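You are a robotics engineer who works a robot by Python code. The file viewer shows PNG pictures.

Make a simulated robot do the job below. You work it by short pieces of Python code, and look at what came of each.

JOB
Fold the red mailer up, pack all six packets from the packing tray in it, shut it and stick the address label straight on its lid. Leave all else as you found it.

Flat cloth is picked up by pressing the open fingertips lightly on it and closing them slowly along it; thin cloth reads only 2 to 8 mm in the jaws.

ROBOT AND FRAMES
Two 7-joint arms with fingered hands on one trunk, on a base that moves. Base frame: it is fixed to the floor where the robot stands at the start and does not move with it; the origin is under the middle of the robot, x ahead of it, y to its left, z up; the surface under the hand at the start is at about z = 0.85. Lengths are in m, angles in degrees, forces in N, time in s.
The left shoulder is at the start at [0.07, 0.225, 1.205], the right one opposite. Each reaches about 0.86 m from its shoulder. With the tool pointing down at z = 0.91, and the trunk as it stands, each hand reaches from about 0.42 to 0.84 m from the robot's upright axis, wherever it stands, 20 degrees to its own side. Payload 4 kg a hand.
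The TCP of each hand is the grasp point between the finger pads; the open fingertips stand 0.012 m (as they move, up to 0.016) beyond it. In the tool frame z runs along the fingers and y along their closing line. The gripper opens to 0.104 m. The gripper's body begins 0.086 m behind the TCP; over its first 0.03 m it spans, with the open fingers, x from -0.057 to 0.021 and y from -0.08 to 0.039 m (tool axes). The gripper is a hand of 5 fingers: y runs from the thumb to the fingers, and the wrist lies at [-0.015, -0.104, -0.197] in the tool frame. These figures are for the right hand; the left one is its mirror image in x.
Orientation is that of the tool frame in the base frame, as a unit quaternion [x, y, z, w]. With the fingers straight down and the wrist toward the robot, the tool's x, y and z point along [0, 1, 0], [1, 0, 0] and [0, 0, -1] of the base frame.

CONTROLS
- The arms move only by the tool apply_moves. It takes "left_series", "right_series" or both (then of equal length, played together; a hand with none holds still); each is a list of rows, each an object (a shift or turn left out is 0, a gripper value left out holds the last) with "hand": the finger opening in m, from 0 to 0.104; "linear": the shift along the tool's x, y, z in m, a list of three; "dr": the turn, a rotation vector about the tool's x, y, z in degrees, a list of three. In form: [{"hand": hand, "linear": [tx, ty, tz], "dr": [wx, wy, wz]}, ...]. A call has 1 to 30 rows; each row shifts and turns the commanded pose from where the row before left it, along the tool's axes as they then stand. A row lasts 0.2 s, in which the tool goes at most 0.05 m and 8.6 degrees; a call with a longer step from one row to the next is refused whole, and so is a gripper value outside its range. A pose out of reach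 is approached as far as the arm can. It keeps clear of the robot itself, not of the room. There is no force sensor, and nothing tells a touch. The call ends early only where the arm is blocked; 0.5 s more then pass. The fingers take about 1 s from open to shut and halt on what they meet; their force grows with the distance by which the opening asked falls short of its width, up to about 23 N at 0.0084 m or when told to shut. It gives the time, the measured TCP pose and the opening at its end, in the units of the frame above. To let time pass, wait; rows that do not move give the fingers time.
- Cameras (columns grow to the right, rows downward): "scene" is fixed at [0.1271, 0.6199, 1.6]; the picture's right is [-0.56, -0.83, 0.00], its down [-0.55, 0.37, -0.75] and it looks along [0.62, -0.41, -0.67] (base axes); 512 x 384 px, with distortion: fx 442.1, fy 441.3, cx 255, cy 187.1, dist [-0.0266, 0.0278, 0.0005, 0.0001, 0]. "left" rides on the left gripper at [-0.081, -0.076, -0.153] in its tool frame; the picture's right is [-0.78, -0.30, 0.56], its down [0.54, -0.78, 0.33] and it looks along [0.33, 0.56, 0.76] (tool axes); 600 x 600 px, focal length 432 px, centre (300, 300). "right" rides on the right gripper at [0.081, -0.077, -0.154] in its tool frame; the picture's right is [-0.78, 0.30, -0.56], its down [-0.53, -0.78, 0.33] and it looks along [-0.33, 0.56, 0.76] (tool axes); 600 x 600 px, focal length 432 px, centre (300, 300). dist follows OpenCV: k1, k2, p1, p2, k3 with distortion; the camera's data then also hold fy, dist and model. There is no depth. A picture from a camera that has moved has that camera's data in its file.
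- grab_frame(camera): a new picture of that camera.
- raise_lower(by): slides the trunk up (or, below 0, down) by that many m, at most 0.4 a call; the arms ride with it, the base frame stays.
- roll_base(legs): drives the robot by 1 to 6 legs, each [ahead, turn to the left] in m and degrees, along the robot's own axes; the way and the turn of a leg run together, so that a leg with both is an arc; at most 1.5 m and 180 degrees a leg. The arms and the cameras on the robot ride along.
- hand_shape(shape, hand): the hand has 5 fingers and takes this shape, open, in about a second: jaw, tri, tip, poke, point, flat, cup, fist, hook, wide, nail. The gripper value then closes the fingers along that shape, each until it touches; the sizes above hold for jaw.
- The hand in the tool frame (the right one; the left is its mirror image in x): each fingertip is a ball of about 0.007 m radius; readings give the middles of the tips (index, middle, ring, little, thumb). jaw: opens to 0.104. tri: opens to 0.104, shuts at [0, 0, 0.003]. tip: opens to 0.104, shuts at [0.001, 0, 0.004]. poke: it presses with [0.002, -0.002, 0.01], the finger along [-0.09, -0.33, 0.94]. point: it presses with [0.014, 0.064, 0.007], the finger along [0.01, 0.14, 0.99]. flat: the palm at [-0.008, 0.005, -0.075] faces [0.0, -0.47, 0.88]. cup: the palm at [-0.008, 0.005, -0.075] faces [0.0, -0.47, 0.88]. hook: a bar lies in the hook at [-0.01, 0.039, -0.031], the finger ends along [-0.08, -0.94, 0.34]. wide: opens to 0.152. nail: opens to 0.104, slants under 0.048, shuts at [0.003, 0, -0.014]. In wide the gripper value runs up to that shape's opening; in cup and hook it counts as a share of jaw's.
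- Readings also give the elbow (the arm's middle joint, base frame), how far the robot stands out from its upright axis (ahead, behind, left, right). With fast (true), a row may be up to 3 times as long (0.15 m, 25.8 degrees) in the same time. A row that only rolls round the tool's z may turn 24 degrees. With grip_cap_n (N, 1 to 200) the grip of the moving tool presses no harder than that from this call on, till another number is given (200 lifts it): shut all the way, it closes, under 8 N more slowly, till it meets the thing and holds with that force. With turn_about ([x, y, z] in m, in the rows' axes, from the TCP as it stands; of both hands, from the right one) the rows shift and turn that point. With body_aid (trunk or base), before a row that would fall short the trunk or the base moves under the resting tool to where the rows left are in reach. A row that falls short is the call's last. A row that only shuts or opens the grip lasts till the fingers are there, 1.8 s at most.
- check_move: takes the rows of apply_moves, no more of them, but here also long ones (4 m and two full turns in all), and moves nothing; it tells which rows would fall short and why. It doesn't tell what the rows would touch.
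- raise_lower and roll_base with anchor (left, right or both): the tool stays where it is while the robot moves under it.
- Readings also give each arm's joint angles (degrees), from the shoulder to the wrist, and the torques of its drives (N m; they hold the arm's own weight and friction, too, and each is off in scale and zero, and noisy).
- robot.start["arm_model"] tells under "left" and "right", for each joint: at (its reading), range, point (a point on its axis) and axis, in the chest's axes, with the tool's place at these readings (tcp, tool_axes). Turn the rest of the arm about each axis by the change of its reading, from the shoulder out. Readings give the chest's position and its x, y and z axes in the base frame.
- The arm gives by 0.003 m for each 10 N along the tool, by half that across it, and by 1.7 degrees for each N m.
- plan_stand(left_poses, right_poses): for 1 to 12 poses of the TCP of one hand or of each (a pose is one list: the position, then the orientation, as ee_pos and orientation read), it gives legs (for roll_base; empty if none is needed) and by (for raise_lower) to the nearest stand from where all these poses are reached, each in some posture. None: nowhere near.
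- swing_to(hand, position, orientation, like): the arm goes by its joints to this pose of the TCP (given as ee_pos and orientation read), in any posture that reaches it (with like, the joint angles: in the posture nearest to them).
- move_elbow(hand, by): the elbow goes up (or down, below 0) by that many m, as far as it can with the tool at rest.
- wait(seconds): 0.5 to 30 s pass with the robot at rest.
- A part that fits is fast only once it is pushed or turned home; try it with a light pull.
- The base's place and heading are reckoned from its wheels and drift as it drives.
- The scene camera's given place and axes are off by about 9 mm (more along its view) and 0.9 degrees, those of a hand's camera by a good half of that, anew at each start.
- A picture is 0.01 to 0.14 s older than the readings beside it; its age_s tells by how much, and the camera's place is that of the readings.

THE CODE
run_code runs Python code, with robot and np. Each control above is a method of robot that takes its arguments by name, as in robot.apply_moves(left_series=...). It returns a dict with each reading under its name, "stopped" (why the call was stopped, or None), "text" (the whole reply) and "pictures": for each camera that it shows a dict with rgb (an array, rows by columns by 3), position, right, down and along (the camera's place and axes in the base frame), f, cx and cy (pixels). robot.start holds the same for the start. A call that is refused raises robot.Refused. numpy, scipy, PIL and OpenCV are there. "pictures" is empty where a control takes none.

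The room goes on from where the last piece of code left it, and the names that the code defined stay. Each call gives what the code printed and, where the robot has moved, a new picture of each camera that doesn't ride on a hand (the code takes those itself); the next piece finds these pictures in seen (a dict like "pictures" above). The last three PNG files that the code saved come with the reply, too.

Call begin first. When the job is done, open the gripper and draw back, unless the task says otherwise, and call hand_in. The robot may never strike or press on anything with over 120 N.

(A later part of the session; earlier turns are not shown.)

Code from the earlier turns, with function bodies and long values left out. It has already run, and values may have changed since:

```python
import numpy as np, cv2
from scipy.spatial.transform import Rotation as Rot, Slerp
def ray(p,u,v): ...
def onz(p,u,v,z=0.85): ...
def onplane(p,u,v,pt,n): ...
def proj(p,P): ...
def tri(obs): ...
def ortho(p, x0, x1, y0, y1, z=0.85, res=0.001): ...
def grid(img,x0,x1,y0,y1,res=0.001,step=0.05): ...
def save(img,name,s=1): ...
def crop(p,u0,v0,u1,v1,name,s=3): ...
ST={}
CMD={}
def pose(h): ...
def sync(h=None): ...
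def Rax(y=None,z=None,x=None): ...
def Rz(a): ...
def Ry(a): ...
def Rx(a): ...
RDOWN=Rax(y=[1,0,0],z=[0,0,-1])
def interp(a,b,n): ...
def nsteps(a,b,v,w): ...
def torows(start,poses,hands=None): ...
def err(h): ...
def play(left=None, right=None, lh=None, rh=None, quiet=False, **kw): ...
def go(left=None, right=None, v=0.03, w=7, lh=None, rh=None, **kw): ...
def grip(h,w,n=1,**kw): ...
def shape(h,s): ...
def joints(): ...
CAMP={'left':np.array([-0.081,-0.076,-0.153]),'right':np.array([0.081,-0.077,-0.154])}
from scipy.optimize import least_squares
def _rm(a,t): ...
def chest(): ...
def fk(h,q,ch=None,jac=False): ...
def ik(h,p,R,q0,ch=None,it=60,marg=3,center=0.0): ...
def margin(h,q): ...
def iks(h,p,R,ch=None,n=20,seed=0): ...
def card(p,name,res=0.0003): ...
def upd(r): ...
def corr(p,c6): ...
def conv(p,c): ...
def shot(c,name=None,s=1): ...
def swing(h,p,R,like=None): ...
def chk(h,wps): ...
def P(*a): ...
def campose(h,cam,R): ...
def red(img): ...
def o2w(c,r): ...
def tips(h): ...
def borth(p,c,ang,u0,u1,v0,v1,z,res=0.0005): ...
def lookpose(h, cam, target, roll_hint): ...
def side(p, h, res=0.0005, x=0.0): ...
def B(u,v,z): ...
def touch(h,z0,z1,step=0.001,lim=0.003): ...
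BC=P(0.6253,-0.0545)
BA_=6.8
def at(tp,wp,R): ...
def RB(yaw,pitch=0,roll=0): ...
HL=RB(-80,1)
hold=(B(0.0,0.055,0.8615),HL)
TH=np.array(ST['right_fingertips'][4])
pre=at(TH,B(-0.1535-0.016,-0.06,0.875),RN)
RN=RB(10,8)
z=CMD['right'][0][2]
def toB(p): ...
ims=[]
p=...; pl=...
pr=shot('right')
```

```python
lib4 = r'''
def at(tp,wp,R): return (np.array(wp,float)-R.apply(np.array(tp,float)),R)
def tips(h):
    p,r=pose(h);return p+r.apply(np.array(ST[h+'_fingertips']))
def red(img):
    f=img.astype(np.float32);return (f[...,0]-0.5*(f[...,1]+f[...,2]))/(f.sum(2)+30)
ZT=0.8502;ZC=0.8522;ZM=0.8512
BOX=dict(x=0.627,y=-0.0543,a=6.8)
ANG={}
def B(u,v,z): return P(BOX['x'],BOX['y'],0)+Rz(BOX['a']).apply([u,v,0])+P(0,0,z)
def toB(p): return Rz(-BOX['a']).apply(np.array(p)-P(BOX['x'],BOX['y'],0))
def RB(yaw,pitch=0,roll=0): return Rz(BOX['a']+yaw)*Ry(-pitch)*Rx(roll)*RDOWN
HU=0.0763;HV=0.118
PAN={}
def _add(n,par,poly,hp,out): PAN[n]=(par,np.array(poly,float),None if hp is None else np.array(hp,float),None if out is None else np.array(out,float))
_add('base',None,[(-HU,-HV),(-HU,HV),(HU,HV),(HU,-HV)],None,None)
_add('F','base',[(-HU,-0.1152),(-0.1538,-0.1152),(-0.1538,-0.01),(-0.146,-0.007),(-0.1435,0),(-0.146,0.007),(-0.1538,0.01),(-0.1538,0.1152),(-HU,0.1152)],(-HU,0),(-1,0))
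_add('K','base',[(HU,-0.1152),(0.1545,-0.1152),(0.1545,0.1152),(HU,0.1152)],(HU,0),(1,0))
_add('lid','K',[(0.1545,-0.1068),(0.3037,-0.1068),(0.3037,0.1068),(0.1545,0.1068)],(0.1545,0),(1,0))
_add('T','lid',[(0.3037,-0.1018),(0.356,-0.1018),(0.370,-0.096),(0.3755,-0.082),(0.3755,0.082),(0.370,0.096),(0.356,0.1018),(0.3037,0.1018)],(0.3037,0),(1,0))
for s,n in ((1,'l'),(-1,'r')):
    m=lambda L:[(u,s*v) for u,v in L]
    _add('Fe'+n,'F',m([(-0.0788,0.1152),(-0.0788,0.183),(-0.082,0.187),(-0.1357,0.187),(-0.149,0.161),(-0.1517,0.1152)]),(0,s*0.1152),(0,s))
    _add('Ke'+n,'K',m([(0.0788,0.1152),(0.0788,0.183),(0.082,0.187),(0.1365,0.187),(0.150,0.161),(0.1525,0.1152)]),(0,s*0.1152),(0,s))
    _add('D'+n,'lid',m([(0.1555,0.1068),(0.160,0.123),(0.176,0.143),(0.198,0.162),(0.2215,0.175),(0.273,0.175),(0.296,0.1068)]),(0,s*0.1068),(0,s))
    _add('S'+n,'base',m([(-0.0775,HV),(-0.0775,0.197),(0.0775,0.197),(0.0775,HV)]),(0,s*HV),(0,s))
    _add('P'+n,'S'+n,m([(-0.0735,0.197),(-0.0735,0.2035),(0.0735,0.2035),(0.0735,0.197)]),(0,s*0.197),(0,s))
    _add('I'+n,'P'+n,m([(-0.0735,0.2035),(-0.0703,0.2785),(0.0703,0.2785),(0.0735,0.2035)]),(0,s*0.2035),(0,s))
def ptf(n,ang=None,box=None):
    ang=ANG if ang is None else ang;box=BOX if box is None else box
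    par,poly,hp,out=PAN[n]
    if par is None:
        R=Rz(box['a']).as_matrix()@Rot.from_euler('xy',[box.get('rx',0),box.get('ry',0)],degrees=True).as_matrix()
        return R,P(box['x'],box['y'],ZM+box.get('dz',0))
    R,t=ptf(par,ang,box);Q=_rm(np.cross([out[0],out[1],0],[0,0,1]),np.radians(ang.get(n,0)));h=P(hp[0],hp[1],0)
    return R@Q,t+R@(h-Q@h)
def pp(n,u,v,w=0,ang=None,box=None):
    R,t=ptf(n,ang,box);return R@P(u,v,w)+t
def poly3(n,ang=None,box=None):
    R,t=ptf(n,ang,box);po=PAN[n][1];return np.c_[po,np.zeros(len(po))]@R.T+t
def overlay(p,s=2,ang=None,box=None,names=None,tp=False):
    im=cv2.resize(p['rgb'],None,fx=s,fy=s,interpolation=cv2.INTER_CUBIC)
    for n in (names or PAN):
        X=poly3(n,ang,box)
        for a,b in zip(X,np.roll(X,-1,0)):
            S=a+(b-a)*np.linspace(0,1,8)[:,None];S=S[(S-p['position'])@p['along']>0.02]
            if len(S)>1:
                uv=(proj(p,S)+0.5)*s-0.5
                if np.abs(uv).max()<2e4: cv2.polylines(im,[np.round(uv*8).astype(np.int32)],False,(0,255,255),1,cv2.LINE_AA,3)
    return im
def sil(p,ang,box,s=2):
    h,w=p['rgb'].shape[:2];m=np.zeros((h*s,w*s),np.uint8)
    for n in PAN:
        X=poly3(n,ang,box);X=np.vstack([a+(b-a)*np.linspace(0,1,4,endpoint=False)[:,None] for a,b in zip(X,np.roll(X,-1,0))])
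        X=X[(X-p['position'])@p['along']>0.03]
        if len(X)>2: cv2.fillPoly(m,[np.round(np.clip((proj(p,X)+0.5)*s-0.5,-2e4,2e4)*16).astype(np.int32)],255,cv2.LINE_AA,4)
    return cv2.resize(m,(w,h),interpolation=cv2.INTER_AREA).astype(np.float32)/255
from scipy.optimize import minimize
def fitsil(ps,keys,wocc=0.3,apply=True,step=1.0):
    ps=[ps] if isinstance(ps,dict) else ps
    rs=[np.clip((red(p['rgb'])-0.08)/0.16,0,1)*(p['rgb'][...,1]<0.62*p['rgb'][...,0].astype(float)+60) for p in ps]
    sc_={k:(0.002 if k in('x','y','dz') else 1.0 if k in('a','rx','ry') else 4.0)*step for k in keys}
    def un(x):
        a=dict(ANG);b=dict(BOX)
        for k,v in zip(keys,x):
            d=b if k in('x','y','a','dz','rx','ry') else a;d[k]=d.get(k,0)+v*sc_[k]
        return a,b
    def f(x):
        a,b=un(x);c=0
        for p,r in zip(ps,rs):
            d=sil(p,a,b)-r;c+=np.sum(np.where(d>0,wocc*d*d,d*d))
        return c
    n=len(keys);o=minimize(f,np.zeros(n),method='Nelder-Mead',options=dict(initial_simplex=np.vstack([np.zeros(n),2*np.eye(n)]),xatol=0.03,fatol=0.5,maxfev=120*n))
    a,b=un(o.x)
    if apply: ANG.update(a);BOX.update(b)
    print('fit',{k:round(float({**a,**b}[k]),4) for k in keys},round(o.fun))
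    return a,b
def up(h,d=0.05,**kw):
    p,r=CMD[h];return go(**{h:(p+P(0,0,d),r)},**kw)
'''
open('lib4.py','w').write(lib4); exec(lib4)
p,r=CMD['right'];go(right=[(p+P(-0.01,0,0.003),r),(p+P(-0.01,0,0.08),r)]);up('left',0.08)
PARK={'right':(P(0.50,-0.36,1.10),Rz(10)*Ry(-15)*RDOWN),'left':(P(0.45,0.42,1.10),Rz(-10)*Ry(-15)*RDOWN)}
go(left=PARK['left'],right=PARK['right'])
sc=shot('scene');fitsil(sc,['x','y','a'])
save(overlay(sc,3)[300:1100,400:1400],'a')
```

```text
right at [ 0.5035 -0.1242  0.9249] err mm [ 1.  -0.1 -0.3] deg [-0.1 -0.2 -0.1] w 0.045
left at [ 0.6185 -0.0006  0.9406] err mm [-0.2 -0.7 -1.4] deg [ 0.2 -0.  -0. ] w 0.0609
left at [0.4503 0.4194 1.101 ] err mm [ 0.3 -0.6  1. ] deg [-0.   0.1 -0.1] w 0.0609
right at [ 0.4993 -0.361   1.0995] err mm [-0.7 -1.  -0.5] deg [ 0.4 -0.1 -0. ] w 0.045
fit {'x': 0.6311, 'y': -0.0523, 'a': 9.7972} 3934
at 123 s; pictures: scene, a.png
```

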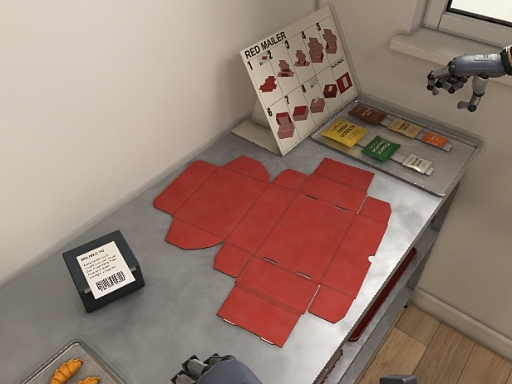

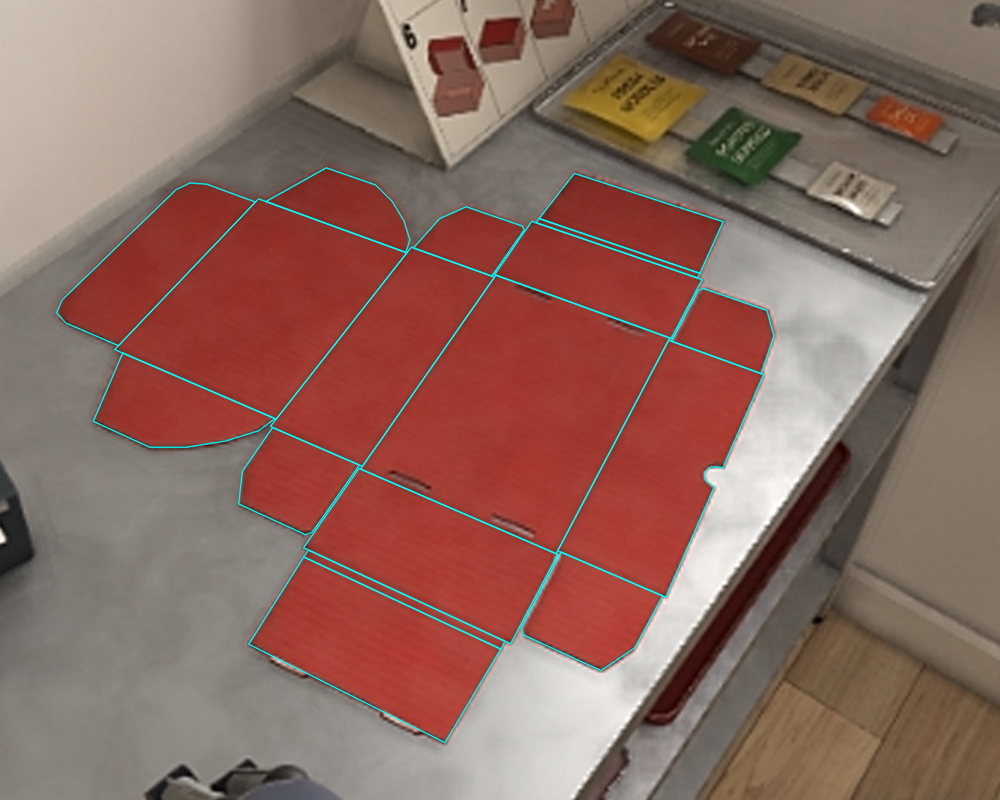

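```python
shape('left','point');shape('right','point')
IX={h:np.array(ST[h+'_fingertips'][0]) for h in ('left','right')};print(ST['left_fingertips'],ST['right_fingertips'])
Rl=Rz(-35)*Ry(-14)*RDOWN;Rr=Rz(40)*Ry(-14)*RDOWN
def both(z): return dict(left=at(IX['left'],B(0.04,0.16,z),Rl),right=at(IX['right'],B(0.04,-0.16,z),Rr))
go(**both(0.93));go(**both(0.863))
for h in ('left','right'):
    z=CMD[h][0][2];touch(h,z-0.001,z-0.008,lim=0.001)
for h in ('left','right'): print(h,tips(h)[0],ST[h+'_fingertips'][0])
```

```text
[[-0.0143, 0.0633, -0.0005], [0.0099, -0.0073, -0.057], [0.0249, -0.0098, -0.0628], [0.0379, -0.01, -0.0672], [-0.0184, 0.031, -0.027]] [[0.0142, 0.0657, -0.0019], [-0.0087, -0.0071, -0.051], [-0.025, -0.0113, -0.0555], [-0.0374, -0.0103, -0.0607], [0.0186, 0.0326, -0.0271]]
left at [0.5983 0.1585 0.9144] err mm [-3.  -0.5  0.2] deg [ 0.1  0.1 -0.2] w 0.0
right at [ 0.6584 -0.2528  0.9125] err mm [-0.1  1.9  0.2] deg [ 0.1 -0.  -0.3] w 0.0
left at [0.6003 0.1591 0.8455] err mm [-1.   0.1 -1.7] deg [ 0.1  0.1 -0.2] w 0.0
right at [ 0.6607 -0.2544  0.8446] err mm [ 2.3  0.4 -0.7] deg [ 0.1 -0.  -0.3] w 0.0
0.8462 ez -0.7 tipz [861.2 899.1 904.1 908.3 879.1] tq [9.45, 3.94, 6.78, 2.15]
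0.8452 ez -0.1 tipz [860.9 898.6 903.6 907.9 878.8] tq [9.01, 4.32, 6.67, 2.25]
0.8442 ez 0.2 tipz [860.2 897.9 902.9 907.2 878.1] tq [8.97, 4.73, 6.44, 1.95]
0.8432 ez 0.1 tipz [859.1 896.8 901.8 906.  877. ] tq [8.66, 4.08, 6.17, 1.88]
0.8422 ez 0.7 tipz [858.9 896.4 901.4 905.6 876.7] tq [8.0, 4.76, 5.75, 1.88]
0.8412 ez 0.6 tipz [858.  895.3 900.3 904.5 875.6] tq [7.88, 4.32, 5.39, 1.7]
0.8402 ez 1.2 tipz [857.9 894.8 899.8 904.  875.2] tq [7.38, 4.26, 4.92, 1.5]
0.8443 ez -0.2 tipz [859.7 897.7 902.9 906.4 878.2] tq [16.38, 6.75, 6.38, 1.55]
0.8433 ez 0.4 tipz [859.5 897.2 902.4 905.9 877.9] tq [15.21, 5.96, 7.15, 2.07]
0.8423 ez 0.3 tipz [858.6 896.1 901.2 904.8 876.9] tq [15.11, 7.04, 6.48, 1.59]
0.8413 ez 1.3 tipz [858.5 896.1 901.2 904.8 876.9] tq [14.62, 6.21, 6.09, 1.28]
left [0.6419 0.1103 0.8568] [-0.0144, 0.0629, 0.0005]
right [ 0.6983 -0.205   0.8585] [0.0133, 0.0638, 0.0]
at 137 s; pictures: scene
```

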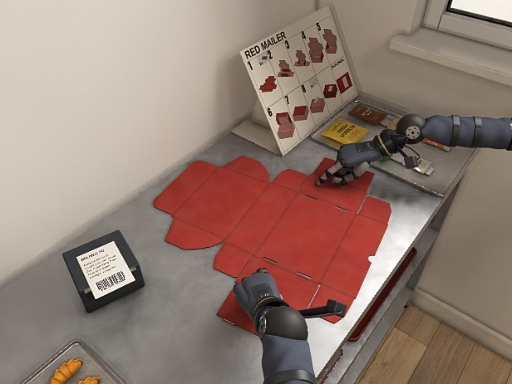

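```python
d=P(-0.015,0.015,0)
go(left=(CMD['left'][0]+d,None),right=(CMD['right'][0]+d,None),v=0.005)
sc=shot('scene');old=dict(BOX);fitsil(sc,['x','y','a'],wocc=0.1)
for h in ('left','right'): print(h,tips(h)[0],ST[h+'_fingertips'][0])
```

```text
left at [0.5862 0.1731 0.8413] err mm [-0.1 -0.9  1.1] deg [-0.3 -0.4 -0.1] w 0.0
right at [ 0.646  -0.2405  0.8433] err mm [ 2.6 -0.8  2. ] deg [ 0.6 -0.4 -0.7] w 0.0962
fit {'x': 0.6229, 'y': -0.0445, 'a': 9.7692} 4055
left [0.6278 0.1262 0.8565] [-0.0144, 0.0629, 0.0005]
right [ 0.684  -0.1913  0.8595] [0.0141, 0.0627, -0.0003]
at 138 s; pictures: scene
```

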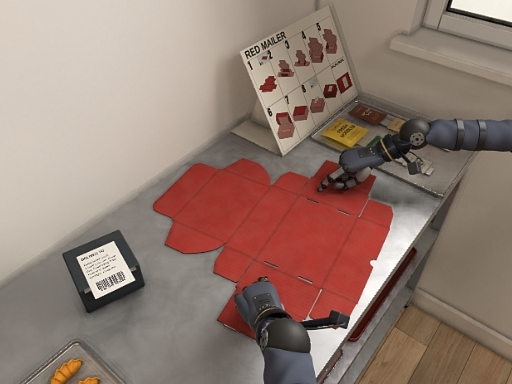

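```python
def stroke(tgt,gain=1.3,mx=0.045,u=0.04,vv=0.13,zc=0.8545):
    up_={h:(CMD[h][0]+P(0,0,0.015),None) for h in ('left','right')};go(**up_,quiet=True)
    s={'left':B(u,vv,0),'right':B(u,-vv,0)};R_={'left':Rl,'right':Rr}
    e={h:P(tgt[0],tgt[1],0)+Rz(tgt[2]).apply([u,sg*vv,0]) for h,sg in (('left',1),('right',-1))}
    d={h:(e[h]-s[h])*gain for h in s};k=min(1,mx/max(np.linalg.norm(x) for x in d.values()))
    go(**{h:at(IX[h],s[h]+P(0,0,0.872),R_[h]) for h in s},quiet=True)
    go(**{h:at(IX[h],s[h]+P(0,0,zc),R_[h]) for h in s},v=0.008,quiet=True)
    go(**{h:at(IX[h],s[h]+d[h]*k+P(0,0,zc),R_[h]) for h in s},v=0.008,quiet=True)
    print('stroke',{h:(d[h]*k*1000).round(0) for h in d},[ (err(h)[0]*1000).round(1) for h in d])
    old=dict(BOX);sc=shot('scene');fitsil(sc,['x','y','a'],wocc=0.1,step=3);fitsil(sc,['x','y','a'],wocc=0.1)
    print('moved',((B(u,vv,0)-s['left'])*1000).round(0),((B(u,-vv,0)-s['right'])*1000).round(0))
for i in range(2): stroke((0.557,0.0,0))
```

```text
stroke {'left': array([-21.,  19.,   0.]), 'right': array([-42.,  17.,   0.])} [array([-1.7, -3.1,  1.7]), array([3.2, 1.2, 3.5])]
fit {'x': 0.6113, 'y': -0.0368, 'a': 8.6414} 4152
fit {'x': 0.6112, 'y': -0.0368, 'a': 8.6376} 4152
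moved [-9.  7.  0.] [-14.   6.   0.]
stroke {'left': array([-20.,  18.,   0.]), 'right': array([-42.,  17.,   0.])} [array([ 1.4, -2.9,  2.1]), array([3.8, 1.5, 3.9])]
fit {'x': 0.601, 'y': -0.031, 'a': 7.6701} 4180
fit {'x': 0.6008, 'y': -0.0309, 'a': 7.6076} 4179
moved [-8.  6.  0.] [-13.   5.   0.]
at 147 s; pictures: scene
```

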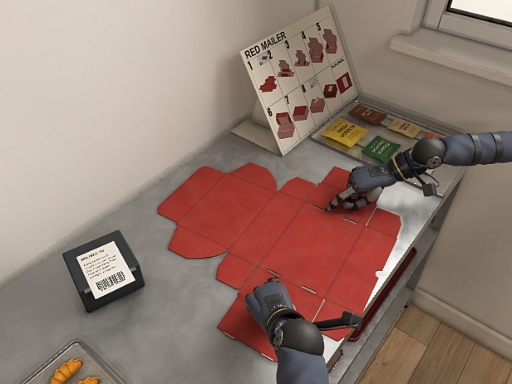

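```python
for i in range(5):
    stroke((0.557,0.0,0),gain=2.5,mx=0.065,u=0.05,zc=0.8555)
    if abs(BOX['x']-0.557)<0.004 and abs(BOX['a'])<1: break
joints()
```

```text
stroke {'left': array([-26.,  25.,   0.]), 'right': array([-61.,  23.,   0.])} [array([ 0.3, -1.7,  2.5]), array([3.4, 0.8, 2.3])]
fit {'x': 0.5861, 'y': -0.0214, 'a': 6.6896} 4225
fit {'x': 0.5857, 'y': -0.0216, 'a': 6.6003} 4221
moved [-13.   9.   0.] [-17.   8.   0.]
stroke {'left': array([-19.,  24.,   0.]), 'right': array([-61.,  21.,   0.])} [array([-0.3, -3.2,  2.4]), array([4.3, 1.6, 3.8])]
fit {'x': 0.5727, 'y': -0.012, 'a': 4.4106} 4001
fit {'x': 0.5727, 'y': -0.0121, 'a': 4.4194} 4000
moved [-8.  8.  0.] [-18.   7.   0.]
stroke {'left': array([-13.,  21.,   0.]), 'right': array([-62.,  19.,   0.])} [array([-1. , -2.5,  1.6]), array([ 3.7, -0.6,  3.8])]
fit {'x': 0.561, 'y': -0.0027, 'a': 1.8354} 3700
fit {'x': 0.561, 'y': -0.0027, 'a': 1.8298} 3699
moved [-6.  7.  0.] [-17.   7.   0.]
stroke {'left': array([0., 3., 0.]), 'right': array([-20.,   3.,   0.])} [array([-1.3, -3.2,  2. ]), array([3.6, 0.6, 1.2])]
fit {'x': 0.5607, 'y': -0.0025, 'a': 1.6005} 3696
fit {'x': 0.5606, 'y': -0.0025, 'a': 1.6221} 3695
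moved [0. 0. 0.] [-1.  0.  0.]
stroke {'left': array([0., 3., 0.]), 'right': array([-18.,   3.,   0.])} [array([-1.9, -2.9,  1.5]), array([5.4, 1. , 2.7])]
fit {'x': 0.5595, 'y': -0.0019, 'a': 1.1488} 3678
fit {'x': 0.5595, 'y': -0.0019, 'a': 1.1488} 3678
moved [0. 0. 0.] [-2.  0.  0.]
L [37.7, 58.3, -63.2, 112.5, 38.2, -33.2, 27.0] elb [0.2412 0.4992 1.0607]
R [26.8, 56.5, -49.0, 111.4, 50.2, -34.6, 7.9] elb [ 0.2244 -0.491   1.0386]
at 171 s; pictures: scene
```

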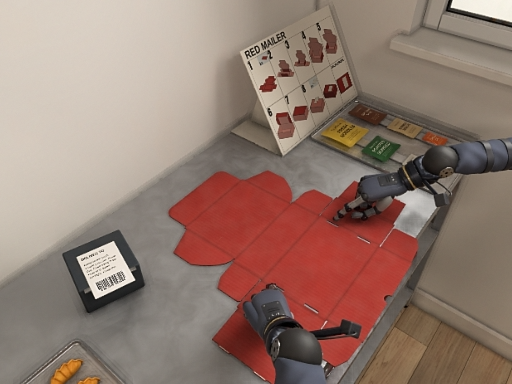

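```python
go(left=(CMD['left'][0]+P(0,0,0.08),None),right=(CMD['right'][0]+P(0,0,0.08),None),quiet=True)
shape('left','jaw');shape('right','nail');grip('left',0.06);grip('right',0.062)
TH=np.array(ST['right_fingertips'][4]);print(TH)
HL=RB(-80,1)
def Fpose(th,r=0.066,v=-0.07,off=0.0085,yaw=20,pitch=None):
    t=np.radians(th);e=P(-np.cos(t),0,np.sin(t));n=P(-np.sin(t),0,-np.cos(t));q=P(-HU,v,ZM)+r*e+off*n
    return at(TH,B(*q),RB(yaw,np.interp(th,[0,100,140],[40,15,10]) if pitch is None else pitch))
pre=Fpose(0,r=0.095,off=0.012)
path=[(pre[0]+P(0,0,0.08),pre[1]),pre,Fpose(0,off=0.012)]+[Fpose(t) for t in range(10,131,10)]
print(chk('right',path))
q=ST['right_joint angles']
for p,r in path[::3]:
    q,e,pts=ik('right',p,r,q);print(q.round(0),round(e,4),pts[3],pts[5])
```

```text
left width 0.0587 None
right width 0.0618 None
[-0.0006 -0.038  -0.0043]
right hand would fall short: row 1 (row 1: joint 4 at its end (1 is at the shoulder); short by 0.049 m and 8.0 degrees; another posture of the arm reaches the last pose; with body_aid the robot looks for a place from which the rows are in reach)
[-17.  31. -41. 141. -39. -42.  47.] 0.0236 [ 0.0518 -0.3813  0.9246] [ 0.2392 -0.1452  0.9999]
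[-14.  31. -40. 133. -34. -40.  49.] 0.0 [ 0.0671 -0.3854  0.9236] [ 0.2647 -0.1497  0.9669]
[ -2.  32. -43. 138. -17. -58.  41.] 0.0 [ 0.1269 -0.3879  0.92  ] [ 0.2902 -0.1436  1.0209]
[ 11.  29. -42. 137.  -2. -72.  36.] 0.0 [ 0.1904 -0.3722  0.92  ] [ 0.3332 -0.1363  1.0631]
[ 21.  25. -40. 130.   9. -80.  32.] 0.0 [ 0.2429 -0.3537  0.9288] [ 0.3865 -0.1281  1.0868]
[ 25.  23. -40. 121.  14. -80.  30.] 0.0 [ 0.2671 -0.3428  0.9357] [ 0.4298 -0.1233  1.0835]
at 177 s; pictures: scene
```

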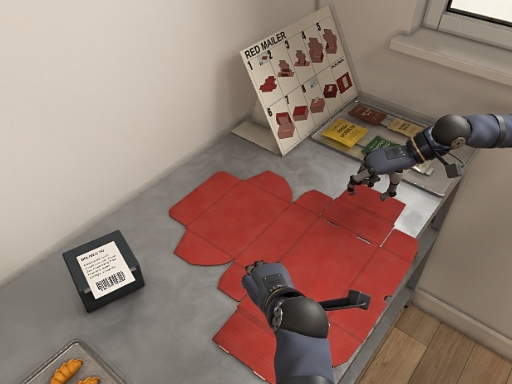

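```python
upd(robot.raise_lower(by=0.09));sync();print(ST['chest position'])
pre=Fpose(0,r=0.092,off=0.012,yaw=25)
path=[(pre[0]+P(0,0,0.05),pre[1]),pre,Fpose(0,off=0.012,yaw=25)]+[Fpose(t,yaw=25) for t in range(10,131,10)]
print(chk('right',path));print(chk('left',[(B(0.005,0.06,0.95),HL),(B(0.005,0.06,0.862),HL)]))
q=ST['right_joint angles']
for p,r in path[::3]:
    q,e,pts=ik('right',p,r,q);print(q.round(0),round(e,4),pts[3],pts[5])
```

```text
[0.0503 0.0008 1.2953]
every row is in reach
every row is in reach
[-28.  25. -30. 125. -37. -17.  44.] 0.0 [-0.0039 -0.3536  1.018 ] [ 0.242  -0.1654  0.9943]
[-21.  24. -31. 118. -35. -17.  45.] 0.0 [ 0.0268 -0.3499  1.0045] [ 0.2718 -0.1627  0.9669]
[ -9.  32. -41. 125. -21. -37.  42.] 0.0 [ 0.0912 -0.3881  1.0097] [ 0.2967 -0.1554  1.0209]
[  4.  33. -45. 126.  -6. -51.  37.] 0.0 [ 0.1559 -0.3924  1.0128] [ 0.3391 -0.1466  1.0631]
[ 15.  31. -46. 121.   7. -60.  33.] 0.0002 [ 0.212  -0.3809  1.0186] [ 0.3916 -0.1367  1.0868]
[ 21.  28. -47. 112.  13. -61.  30.] 0.0 [ 0.2426 -0.3677  1.0233] [ 0.4346 -0.131   1.0835]
at 179 s; pictures: scene
```

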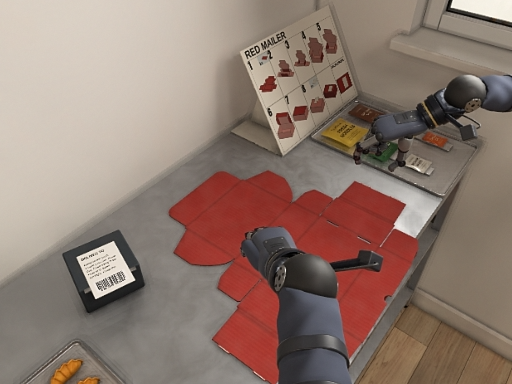

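```python
go(right=path[0],left=(B(0.005,0.06,0.93),HL))
go(right=path[1],left=(B(0.005,0.06,0.870),HL),v=0.02)
go(left=(B(0.005,0.06,0.861),HL),v=0.005)
go(right=path[2],v=0.008)
joints()
pr0=shot('right')
go(right=[Fpose(t,yaw=25) for t in range(0,41,10)],v=0.008)
ANG['F']=40
pr=shot('right');pl=shot('left');sc=shot('scene')
save(np.hstack([pr0['rgb'],overlay(pr,1),overlay(pl,1)]),'a');save(overlay(sc,3)[400:1152,500:1400],'b')
```

```text
left at [0.5625 0.0565 0.9341] err mm [-0.8 -1.7  4.1] deg [ 0.  -0.1 -0.1] w 0.0593
right at [ 0.4191 -0.0606  0.9097] err mm [-1.9  0.1 -0.6] deg [ 0.  -0.3 -0.1] w 0.062
left at [0.5643 0.057  0.8728] err mm [ 1.  -1.2  2.8] deg [ 0.  -0.1 -0. ] w 0.0593
right at [ 0.4203 -0.0599  0.8595] err mm [-0.7  0.8 -0.8] deg [ 0.  -0.3 -0.1] w 0.062
left at [0.563  0.0574 0.8664] err mm [-0.3 -0.8  5.4] deg [ 0.  -0.1 -0. ] w 0.0605
right at [ 0.4452 -0.0594  0.8605] err mm [-1.8  0.8  0.2] deg [-0.1 -0.2 -0. ] w 0.062
L [53.7, 32.9, -77.4, 84.7, 83.5, -47.3, -38.9] elb [0.3498 0.3863 1.13  ]
R [-24.9, 18.3, -26.1, 113.6, -34.0, -7.9, 38.8] elb [ 0.006  -0.3202  1.0003]
right at [ 0.4577 -0.0583  0.9016] err mm [-2.2  0.2 -0.8] deg [-0.2 -0.7 -0.4] w 0.0619
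at 186 s; pictures: scene, a.png, b.png
```

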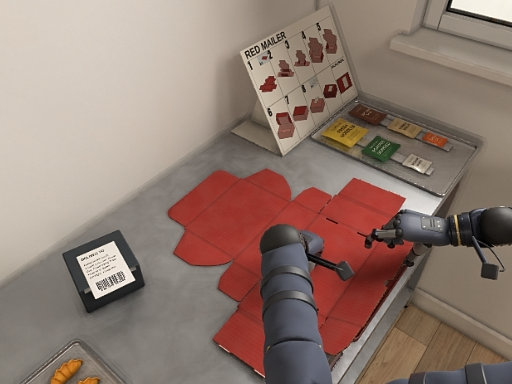

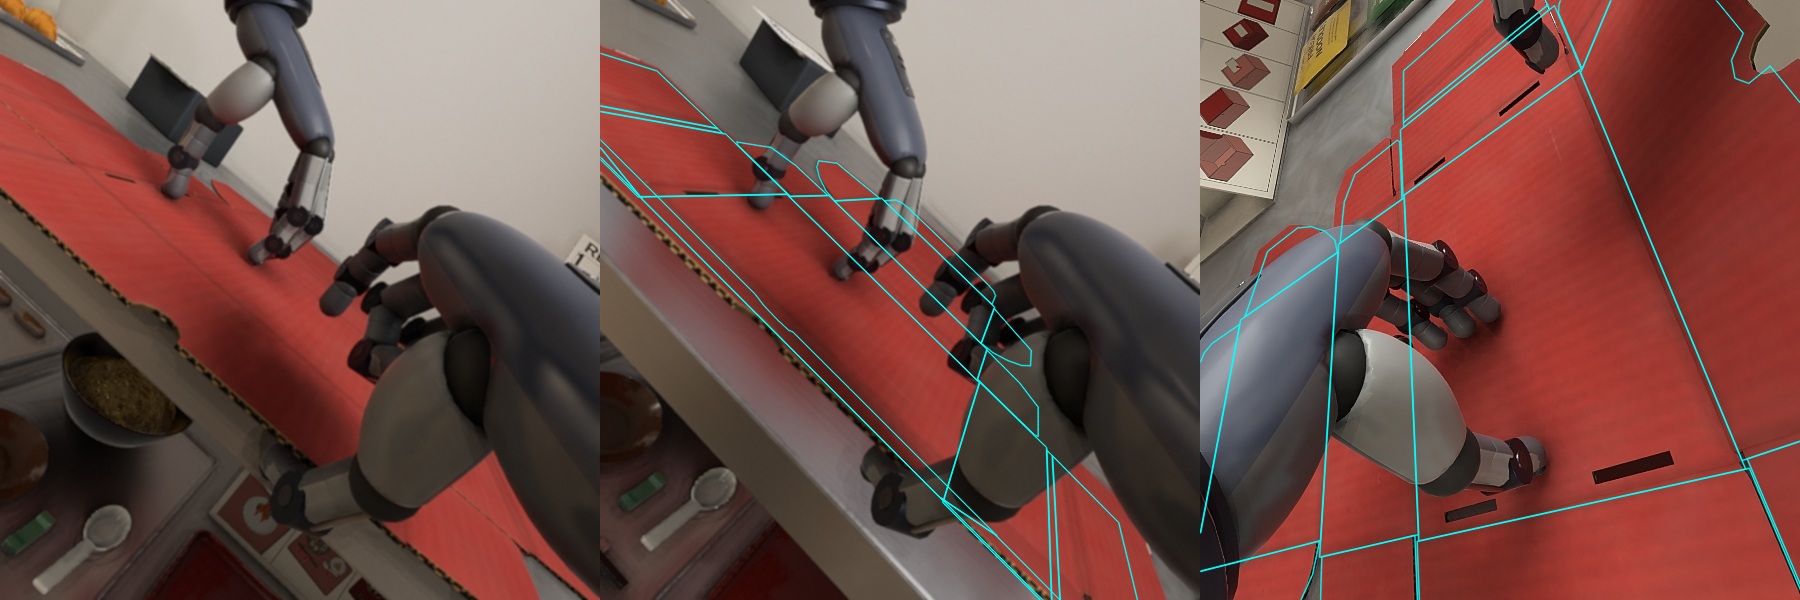

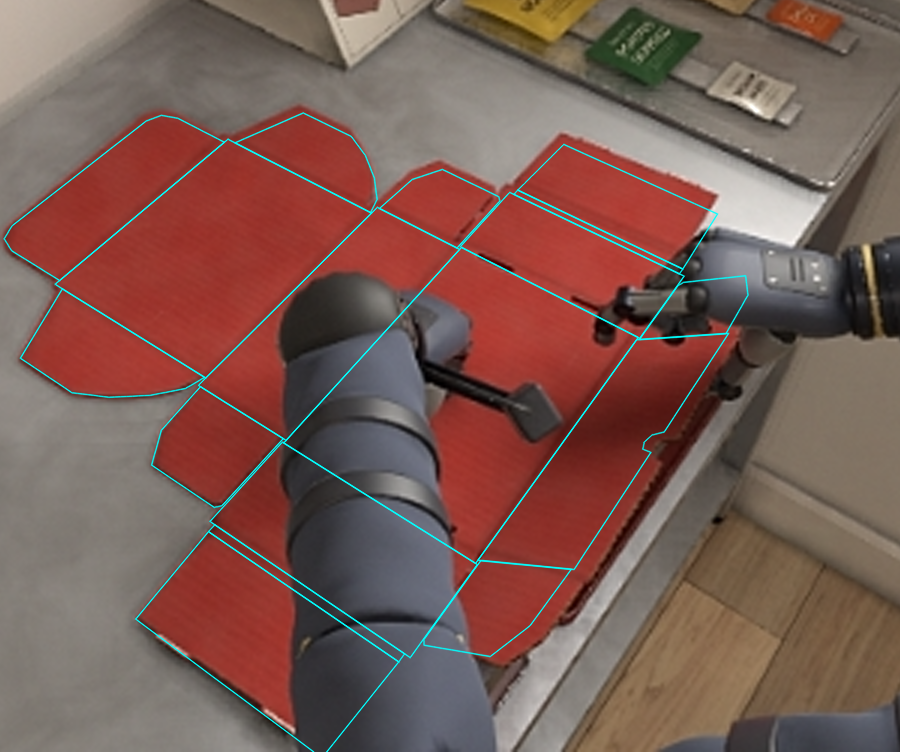

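```python
CMD['left']=(CMD['left'][0]+P(0,-0.0013,0.0034),CMD['left'][1]);CMD['right']=(CMD['right'][0]+P(-0.0015,0.0005,-0.0005),CMD['right'][1])
go(left=(B(0.005,0.06,0.8605),HL),v=0.003)
print(tips('left'))
go(right=[Fpose(t,yaw=25) for t in range(40,91,10)],v=0.008)
print(err('left'))
ANG['F']=90
pr=shot('right');pl=shot('left');sc=shot('scene')
save(np.hstack([overlay(pr,1),overlay(pl,1)]),'a');save(overlay(sc,3)[400:1152,500:1400],'b')
```

```text
left at [0.5638 0.0572 0.8679] err mm [ 0.4 -1.   7.4] deg [-0.3 -0.4  0.1] w 0.0593
[[0.5649 0.0209 0.8645]
 [0.5821 0.0232 0.8646]
 [0.5972 0.025  0.869 ]
 [0.6115 0.0311 0.8806]
 [0.5561 0.0946 0.8639]]
right at [ 0.5085 -0.0563  0.927 ] err mm [-1.   0.2  2.5] deg [-0.1 -0.4 -0.1] w 0.0618
(array([ 0.0027, -0.0006,  0.0046]), array([ 0.0229, -0.4337,  0.1112]))
at 190 s; pictures: scene, a.png, b.png
```

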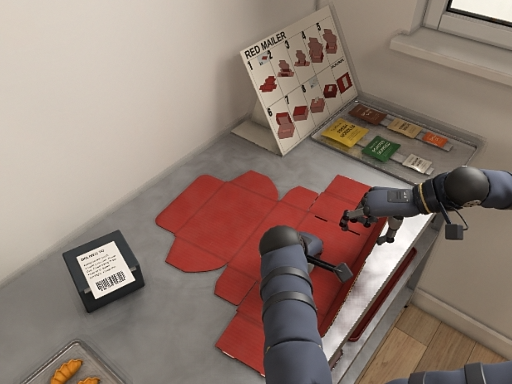

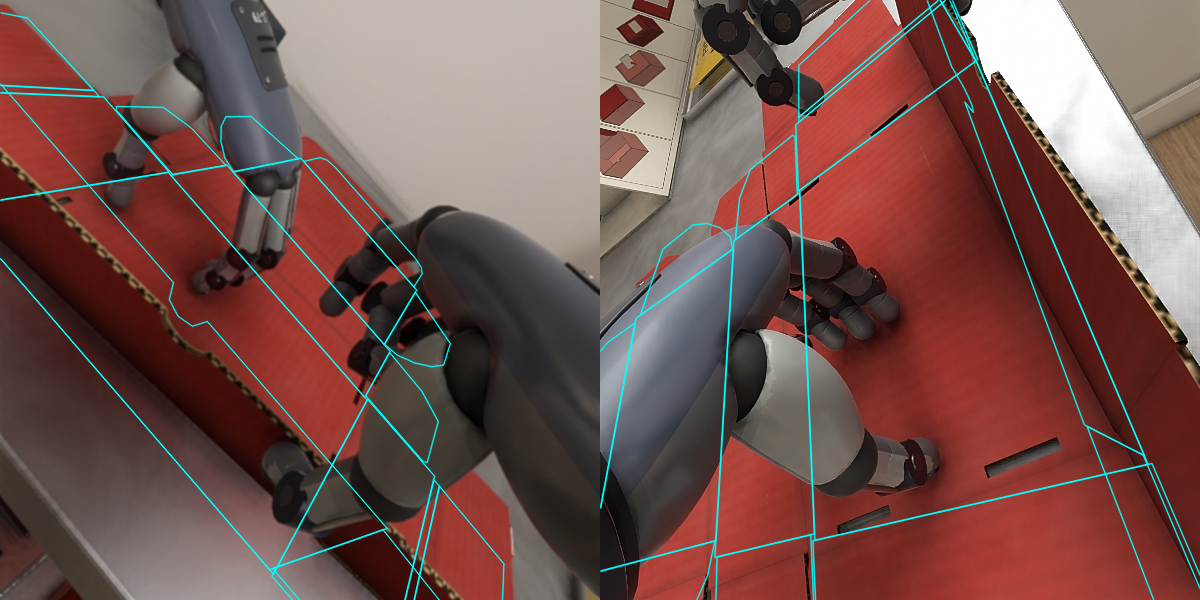

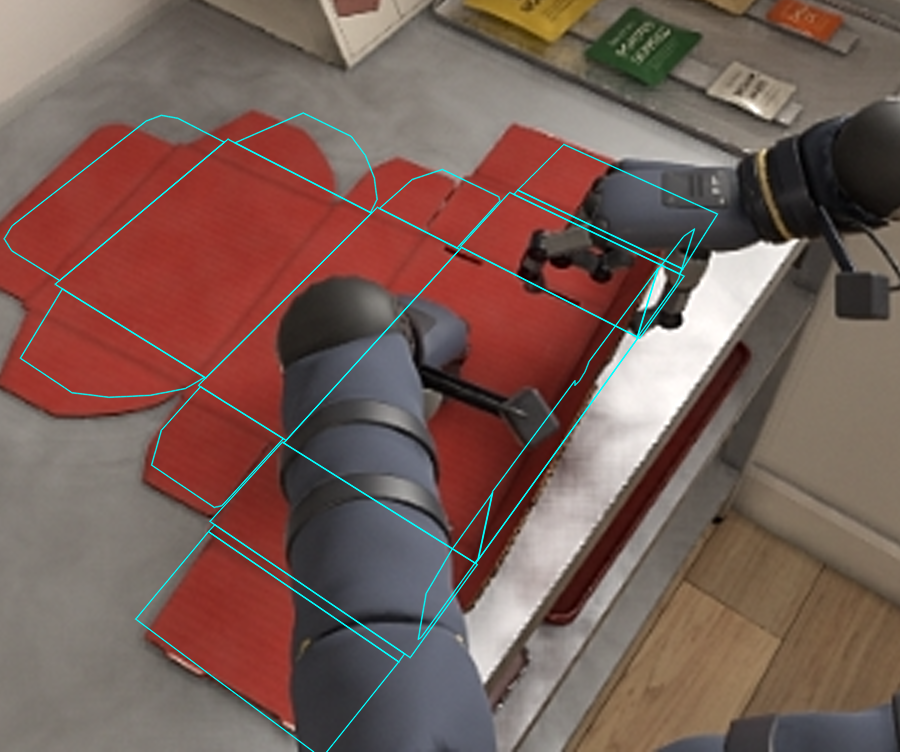

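```python
BOX.update(x=0.567,y=0.0,a=7);ANG['F']=72
fitsil([sc,pl,pr],['x','y','a','F'],wocc=0.1,step=2);fitsil([sc,pl,pr],['x','y','a','F'],wocc=0.1)
tq1=np.array(ST['right_joint torques'])
p,r=CMD['right'];go(right=(p+P(-0.05,0,-0.01),r),v=0.008)
print(tq1-np.array(ST['right_joint torques']))
pr=shot('right');pl=shot('left');sc=shot('scene')
ANG['F']=45
fitsil([sc,pl,pr],['F'],wocc=0.1,step=2);fitsil([sc,pl,pr],['x','y','a','F'],wocc=0.1)
save(np.hstack([overlay(pr,1),overlay(pl,1)]),'a');save(overlay(sc,3)[400:1152,400:1400],'b')
```

```text
fit {'x': 0.5777, 'y': -0.0084, 'a': 7.4874, 'F': 68.3862} 29651
fit {'x': 0.5778, 'y': -0.0095, 'a': 7.5461, 'F': 68.4954} 29629
right at [ 0.4604 -0.0569  0.9172] err mm [ 0.8 -0.4  2.7] deg [-0.1 -0.2  0.1] w 0.0617
[ 4.27 -1.95  1.36  0.55 -0.25  0.85  0.15]
fit {'F': 29.875} 36610
fit {'x': 0.5777, 'y': -0.0055, 'a': 7.5244, 'F': 29.5287} 36071
at 191 s; pictures: scene, a.png, b.png
```

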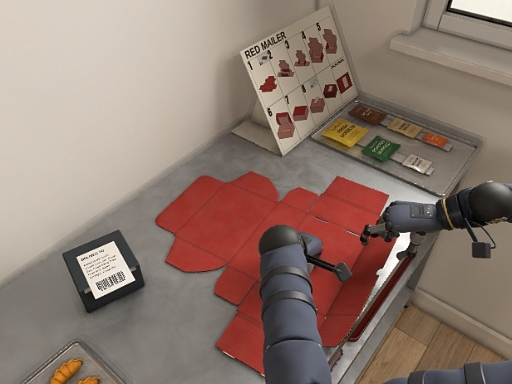

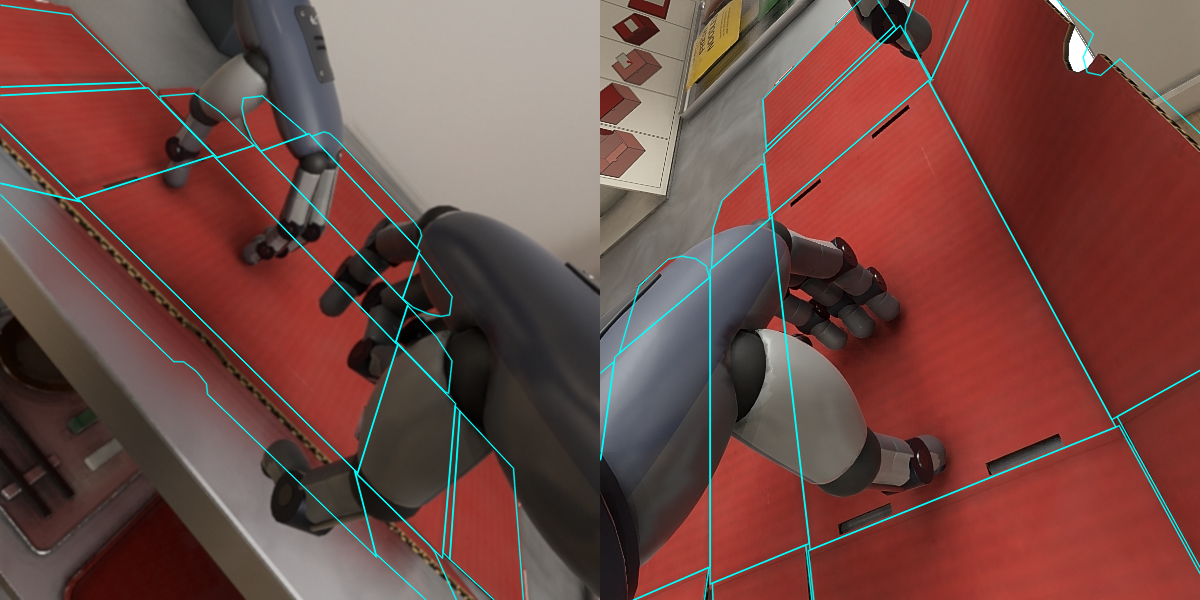

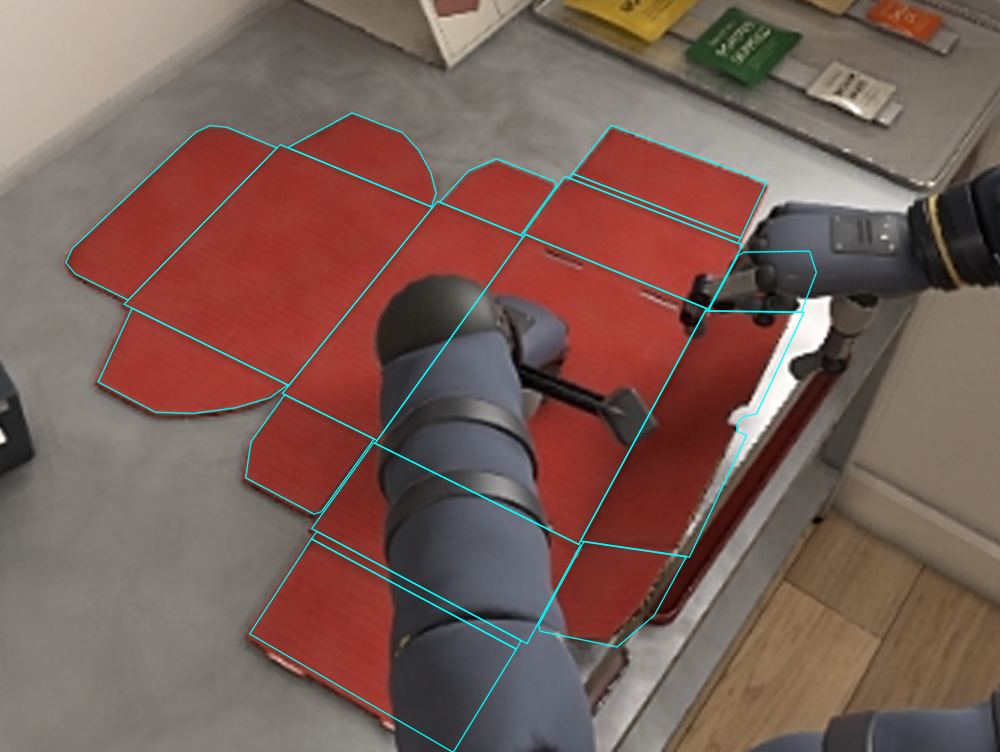

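```python
lib5 = r'''
def free(*hs,k=0.6):
    # in free air: pull my record of the commanded pose toward the measured one
    for h in hs or ('left','right'):
        p,r=pose(h);q,s=CMD[h];CMD[h]=(q+k*(p-q),s*Rot.from_rotvec(0.5*k*(s.inv()*r).as_rotvec()))
def fitpts(obs,keys,apply=True):
    # obs: (picture, panel, u, v, px, py)
    def un(x):
        a=dict(ANG);b=dict(BOX)
        for k,v in zip(keys,x): (b if k in('x','y','a','dz','rx','ry') else a)[k]=float(v)
        return a,b
    def f(x):
        a,b=un(x);return np.ravel([proj(p,pp(n,u,v,0,a,b))[0]-P(px,py) for p,n,u,v,px,py in obs])
    o=least_squares(f,[{**ANG,**BOX}.get(k,0) for k in keys],x_scale=[0.001 if k in('x','y','dz') else 1 for k in keys])
    a,b=un(o.x)
    if apply: ANG.update(a);BOX.update(b)
    print('fit',{k:round(float(v),4) for k,v in zip(keys,o.x)},'res',np.round(o.fun,1))
def pf(n,u,v,w,**ang):
    a=dict(ANG);a.update(ang);return pp(n,u,v,w,a)
def zoom(p,c,r=100,s=4,ov=True,**kw):
    uv=proj(p,c)[0] if len(c)==3 else np.array(c);im=overlay(p,s,**kw) if ov else cv2.resize(p['rgb'],None,fx=s,fy=s,interpolation=cv2.INTER_CUBIC)
    H,W=p['rgb'].shape[:2];x=int(np.clip(uv[0]-r,0,W-2*r));y=int(np.clip(uv[1]-r,0,H-2*r));print('zoom origin',x,y,'scale',s)
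    return im[y*s:(y+2*r)*s,x*s:(x+2*r)*s]
'''
open('lib5.py','w').write(lib5); exec(lib5)
fitpts([(pl,'F',-0.1538,0.01,1105-600,57),(pl,'F',-0.1435,0.0,1068-600,60)],['F'])
p,r=CMD['right'];go(right=(p+P(-0.02,-0.03,0.06),r));free('right')
up('left',0.02);free('left');grip('left',0.09)
HL=RB(-88,1.5)
go(left=(B(0.022,0.03,0.872),HL));free('left')
go(left=(B(0.022,0.03,0.8605),HL),v=0.004)
shape('right','point');IX['right']=np.array(ST['right_fingertips'][0])
def Fp(th,r=0.066,v=0.025,off=0.008,yaw=25):
    return at(IX['right'],pf('F',-HU-r,v,-off,F=th),RB(yaw,np.interp(th,[40,90,130],[50,30,15])))
path=[(Fp(35)[0]+P(-0.02,0,0.06),Fp(35)[1]),(Fp(35)[0]+P(-0.02,0,0),Fp(35)[1])]+[Fp(t) for t in range(35,131,10)]
print(chk('right',path))
q=ST['right_joint angles']
for p,r in path[::3]:
    q,e,pts=ik('right',p,r,q);print(q.round(0),round(e,4),pts[3],pts[5],p+r.apply(CAMP['right']))
```

```text
fit {'F': 36.3348} res [-3.2 -5.   3.8  7. ]
right at [ 0.4386 -0.0863  0.9764] err mm [-1.   0.3  1.9] deg [ 0.1 -0.2  0. ] w 0.0617
left at [0.5633 0.0594 0.8804] err mm [-0.1  1.3 -0.1] deg [ 0.2 -0.2 -0.1] w 0.0606
left width 0.089 None
left at [0.5959 0.0293 0.8712] err mm [ 0.3  2.1 -0.8] deg [-0.1 -0.2  0.2] w 0.0892
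left at [0.5964 0.0257 0.8633] err mm [ 0.8 -1.5  2.8] deg [-0.1 -0.3  0.1] w 0.0893
every row is in reach
[-36.  12. -20. 116. -46.  12.  42.] 0.0 [-0.0545 -0.2864  1.0225] [ 0.2179 -0.1625  0.9389] [ 0.2089 -0.0544  0.9322]
[-30.   9. -19. 105. -45.  15.  41.] 0.0 [-0.0262 -0.272   1.0037] [ 0.2442 -0.1617  0.8977] [ 0.235  -0.0537  0.8892]
[-13.  31. -42. 117. -36. -21.  52.] 0.0 [ 0.0718 -0.3843  1.0111] [ 0.2772 -0.1544  0.9722] [ 0.2656 -0.0479  0.9534]
[  7.  37. -55. 121. -12. -42.  45.] 0.0 [ 0.1672 -0.408   1.0256] [ 0.3255 -0.1408  1.0259] [ 0.3099 -0.0368  0.998 ]
at 197 s; pictures: scene
```

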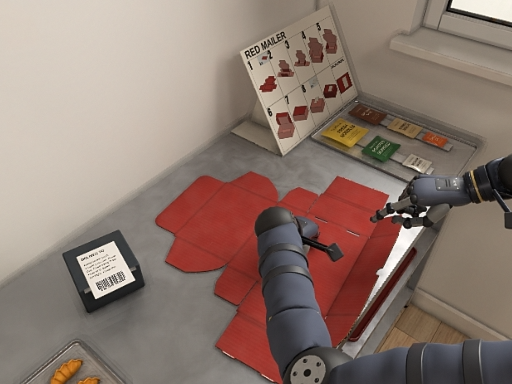

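```python
def Fp(th,r=0.066,v=0.025,off=0.008,yaw=25):
    return at(IX['right'],pf('F',-HU-r,v,-off,F=th),RB(yaw,np.interp(th,[40,90,130],[43,30,15])))
go(right=[(Fp(33)[0]+P(-0.025,0,0.06),Fp(33)[1]),(Fp(33)[0]+P(-0.025,0,0),Fp(33)[1])]);free('right')
go(right=[Fp(t) for t in range(33,94,10)],v=0.008)
print(err('left'),ST['right_fingertips'][0])
ANG['F']=90;pl=shot('left');a1=overlay(pl,1)
go(right=[Fp(t) for t in range(95,126,10)],v=0.008)
print(err('left'),ST['right_fingertips'][0])
ANG['F']=122
pr=shot('right');pl=shot('left');sc=shot('scene')
save(np.hstack([a1,overlay(pl,1),overlay(pr,1)]),'a');save(overlay(sc,3)[400:1152,400:1400],'b')
```

```text
right at [ 0.3856 -0.0358  0.835 ] err mm [ 2.8 -0.1 -0.5] deg [ 0.1 -0.6 -0. ] w 0.0
right at [ 0.454  -0.034   0.8851] err mm [-0.5 -0.4 -0.3] deg [-0.3 -0.   0.2] w 0.0
(array([ 0.0021, -0.0019,  0.0041]), array([ 0.5127, -0.3666, -0.0406])) [0.0141, 0.0617, 0.0002]
right at [ 0.484  -0.0309  0.8935] err mm [-1.4  0.9  3.3] deg [ 0.5 -0.4  0.3] w 0.0
(array([ 0.0007, -0.0023,  0.0045]), array([ 0.2932, -0.2363, -0.1539])) [0.0137, 0.0648, -0.0008]
at 204 s; pictures: scene, a.png, b.png
```

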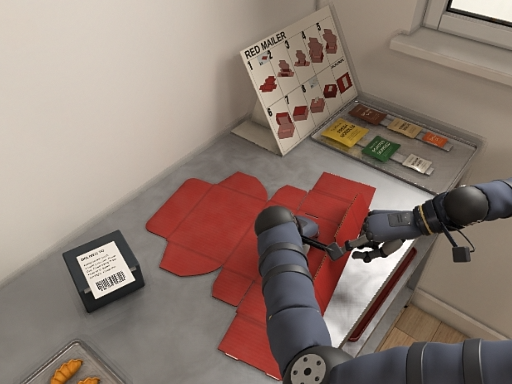

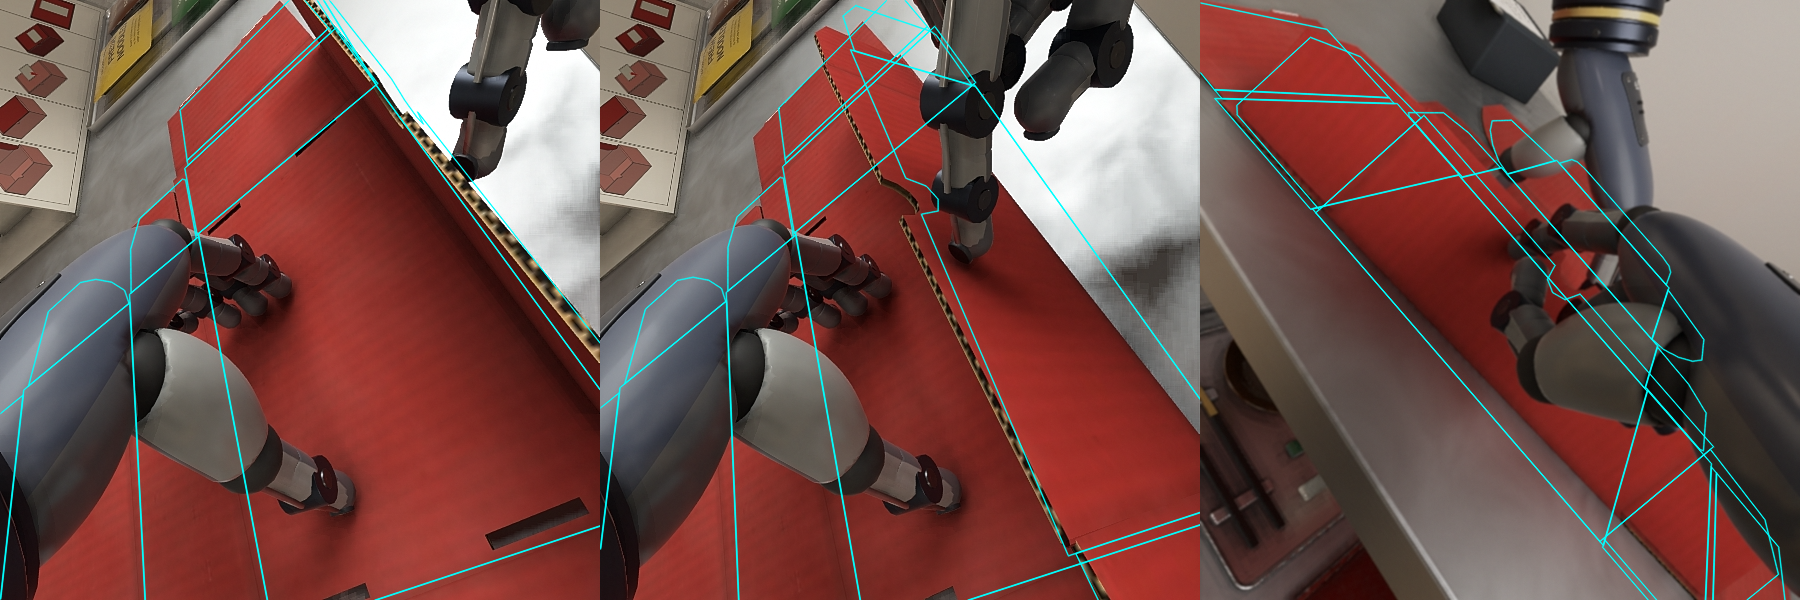

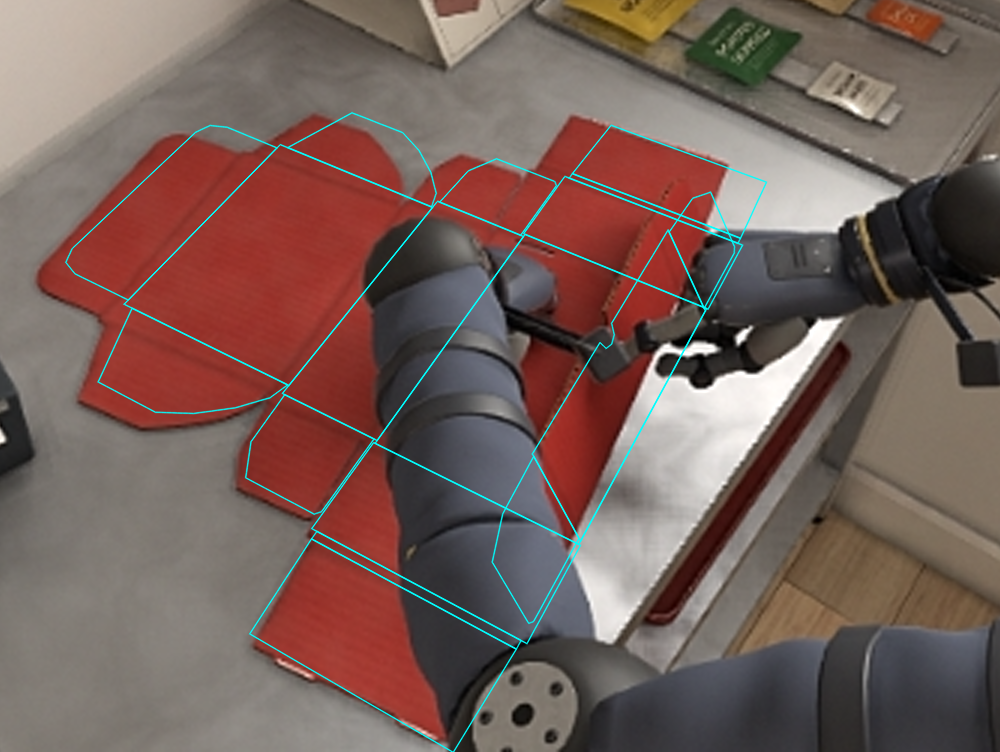

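```python
BOX.update(x=0.592,y=-0.004,a=12);ANG['F']=110
fitsil([sc],['x','y','a'],wocc=0.1,step=2)
fitpts([(pl,'F',-0.1538,0.01,900-600,217),(pl,'F',-0.1538,-0.01,880-600,181),(pl,'F',-0.1538,0.1152,1075-600,545)],['F'])
tq1=np.array(ST['right_joint torques'])
go(right=[Fp(t) for t in (100,80,60)],v=0.01)
upd(robot.wait(seconds=1))
pl=shot('left');sc=shot('scene');ANG['F']=80
save(overlay(pl,2),'a');save(overlay(sc,3)[400:1152,400:1400],'b')
```

```text
fit {'x': 0.5918, 'y': -0.0019, 'a': 11.5845} 4377
fit {'F': 114.586} res [ 0.6 -4.6  3.5 -2.3 -6.6 -1.3]
right at [ 0.4399 -0.0414  0.8646] err mm [-0.7  1.1  0.7] deg [0.  0.1 0.2] w 0.0
at 207 s; pictures: scene, a.png, b.png
```

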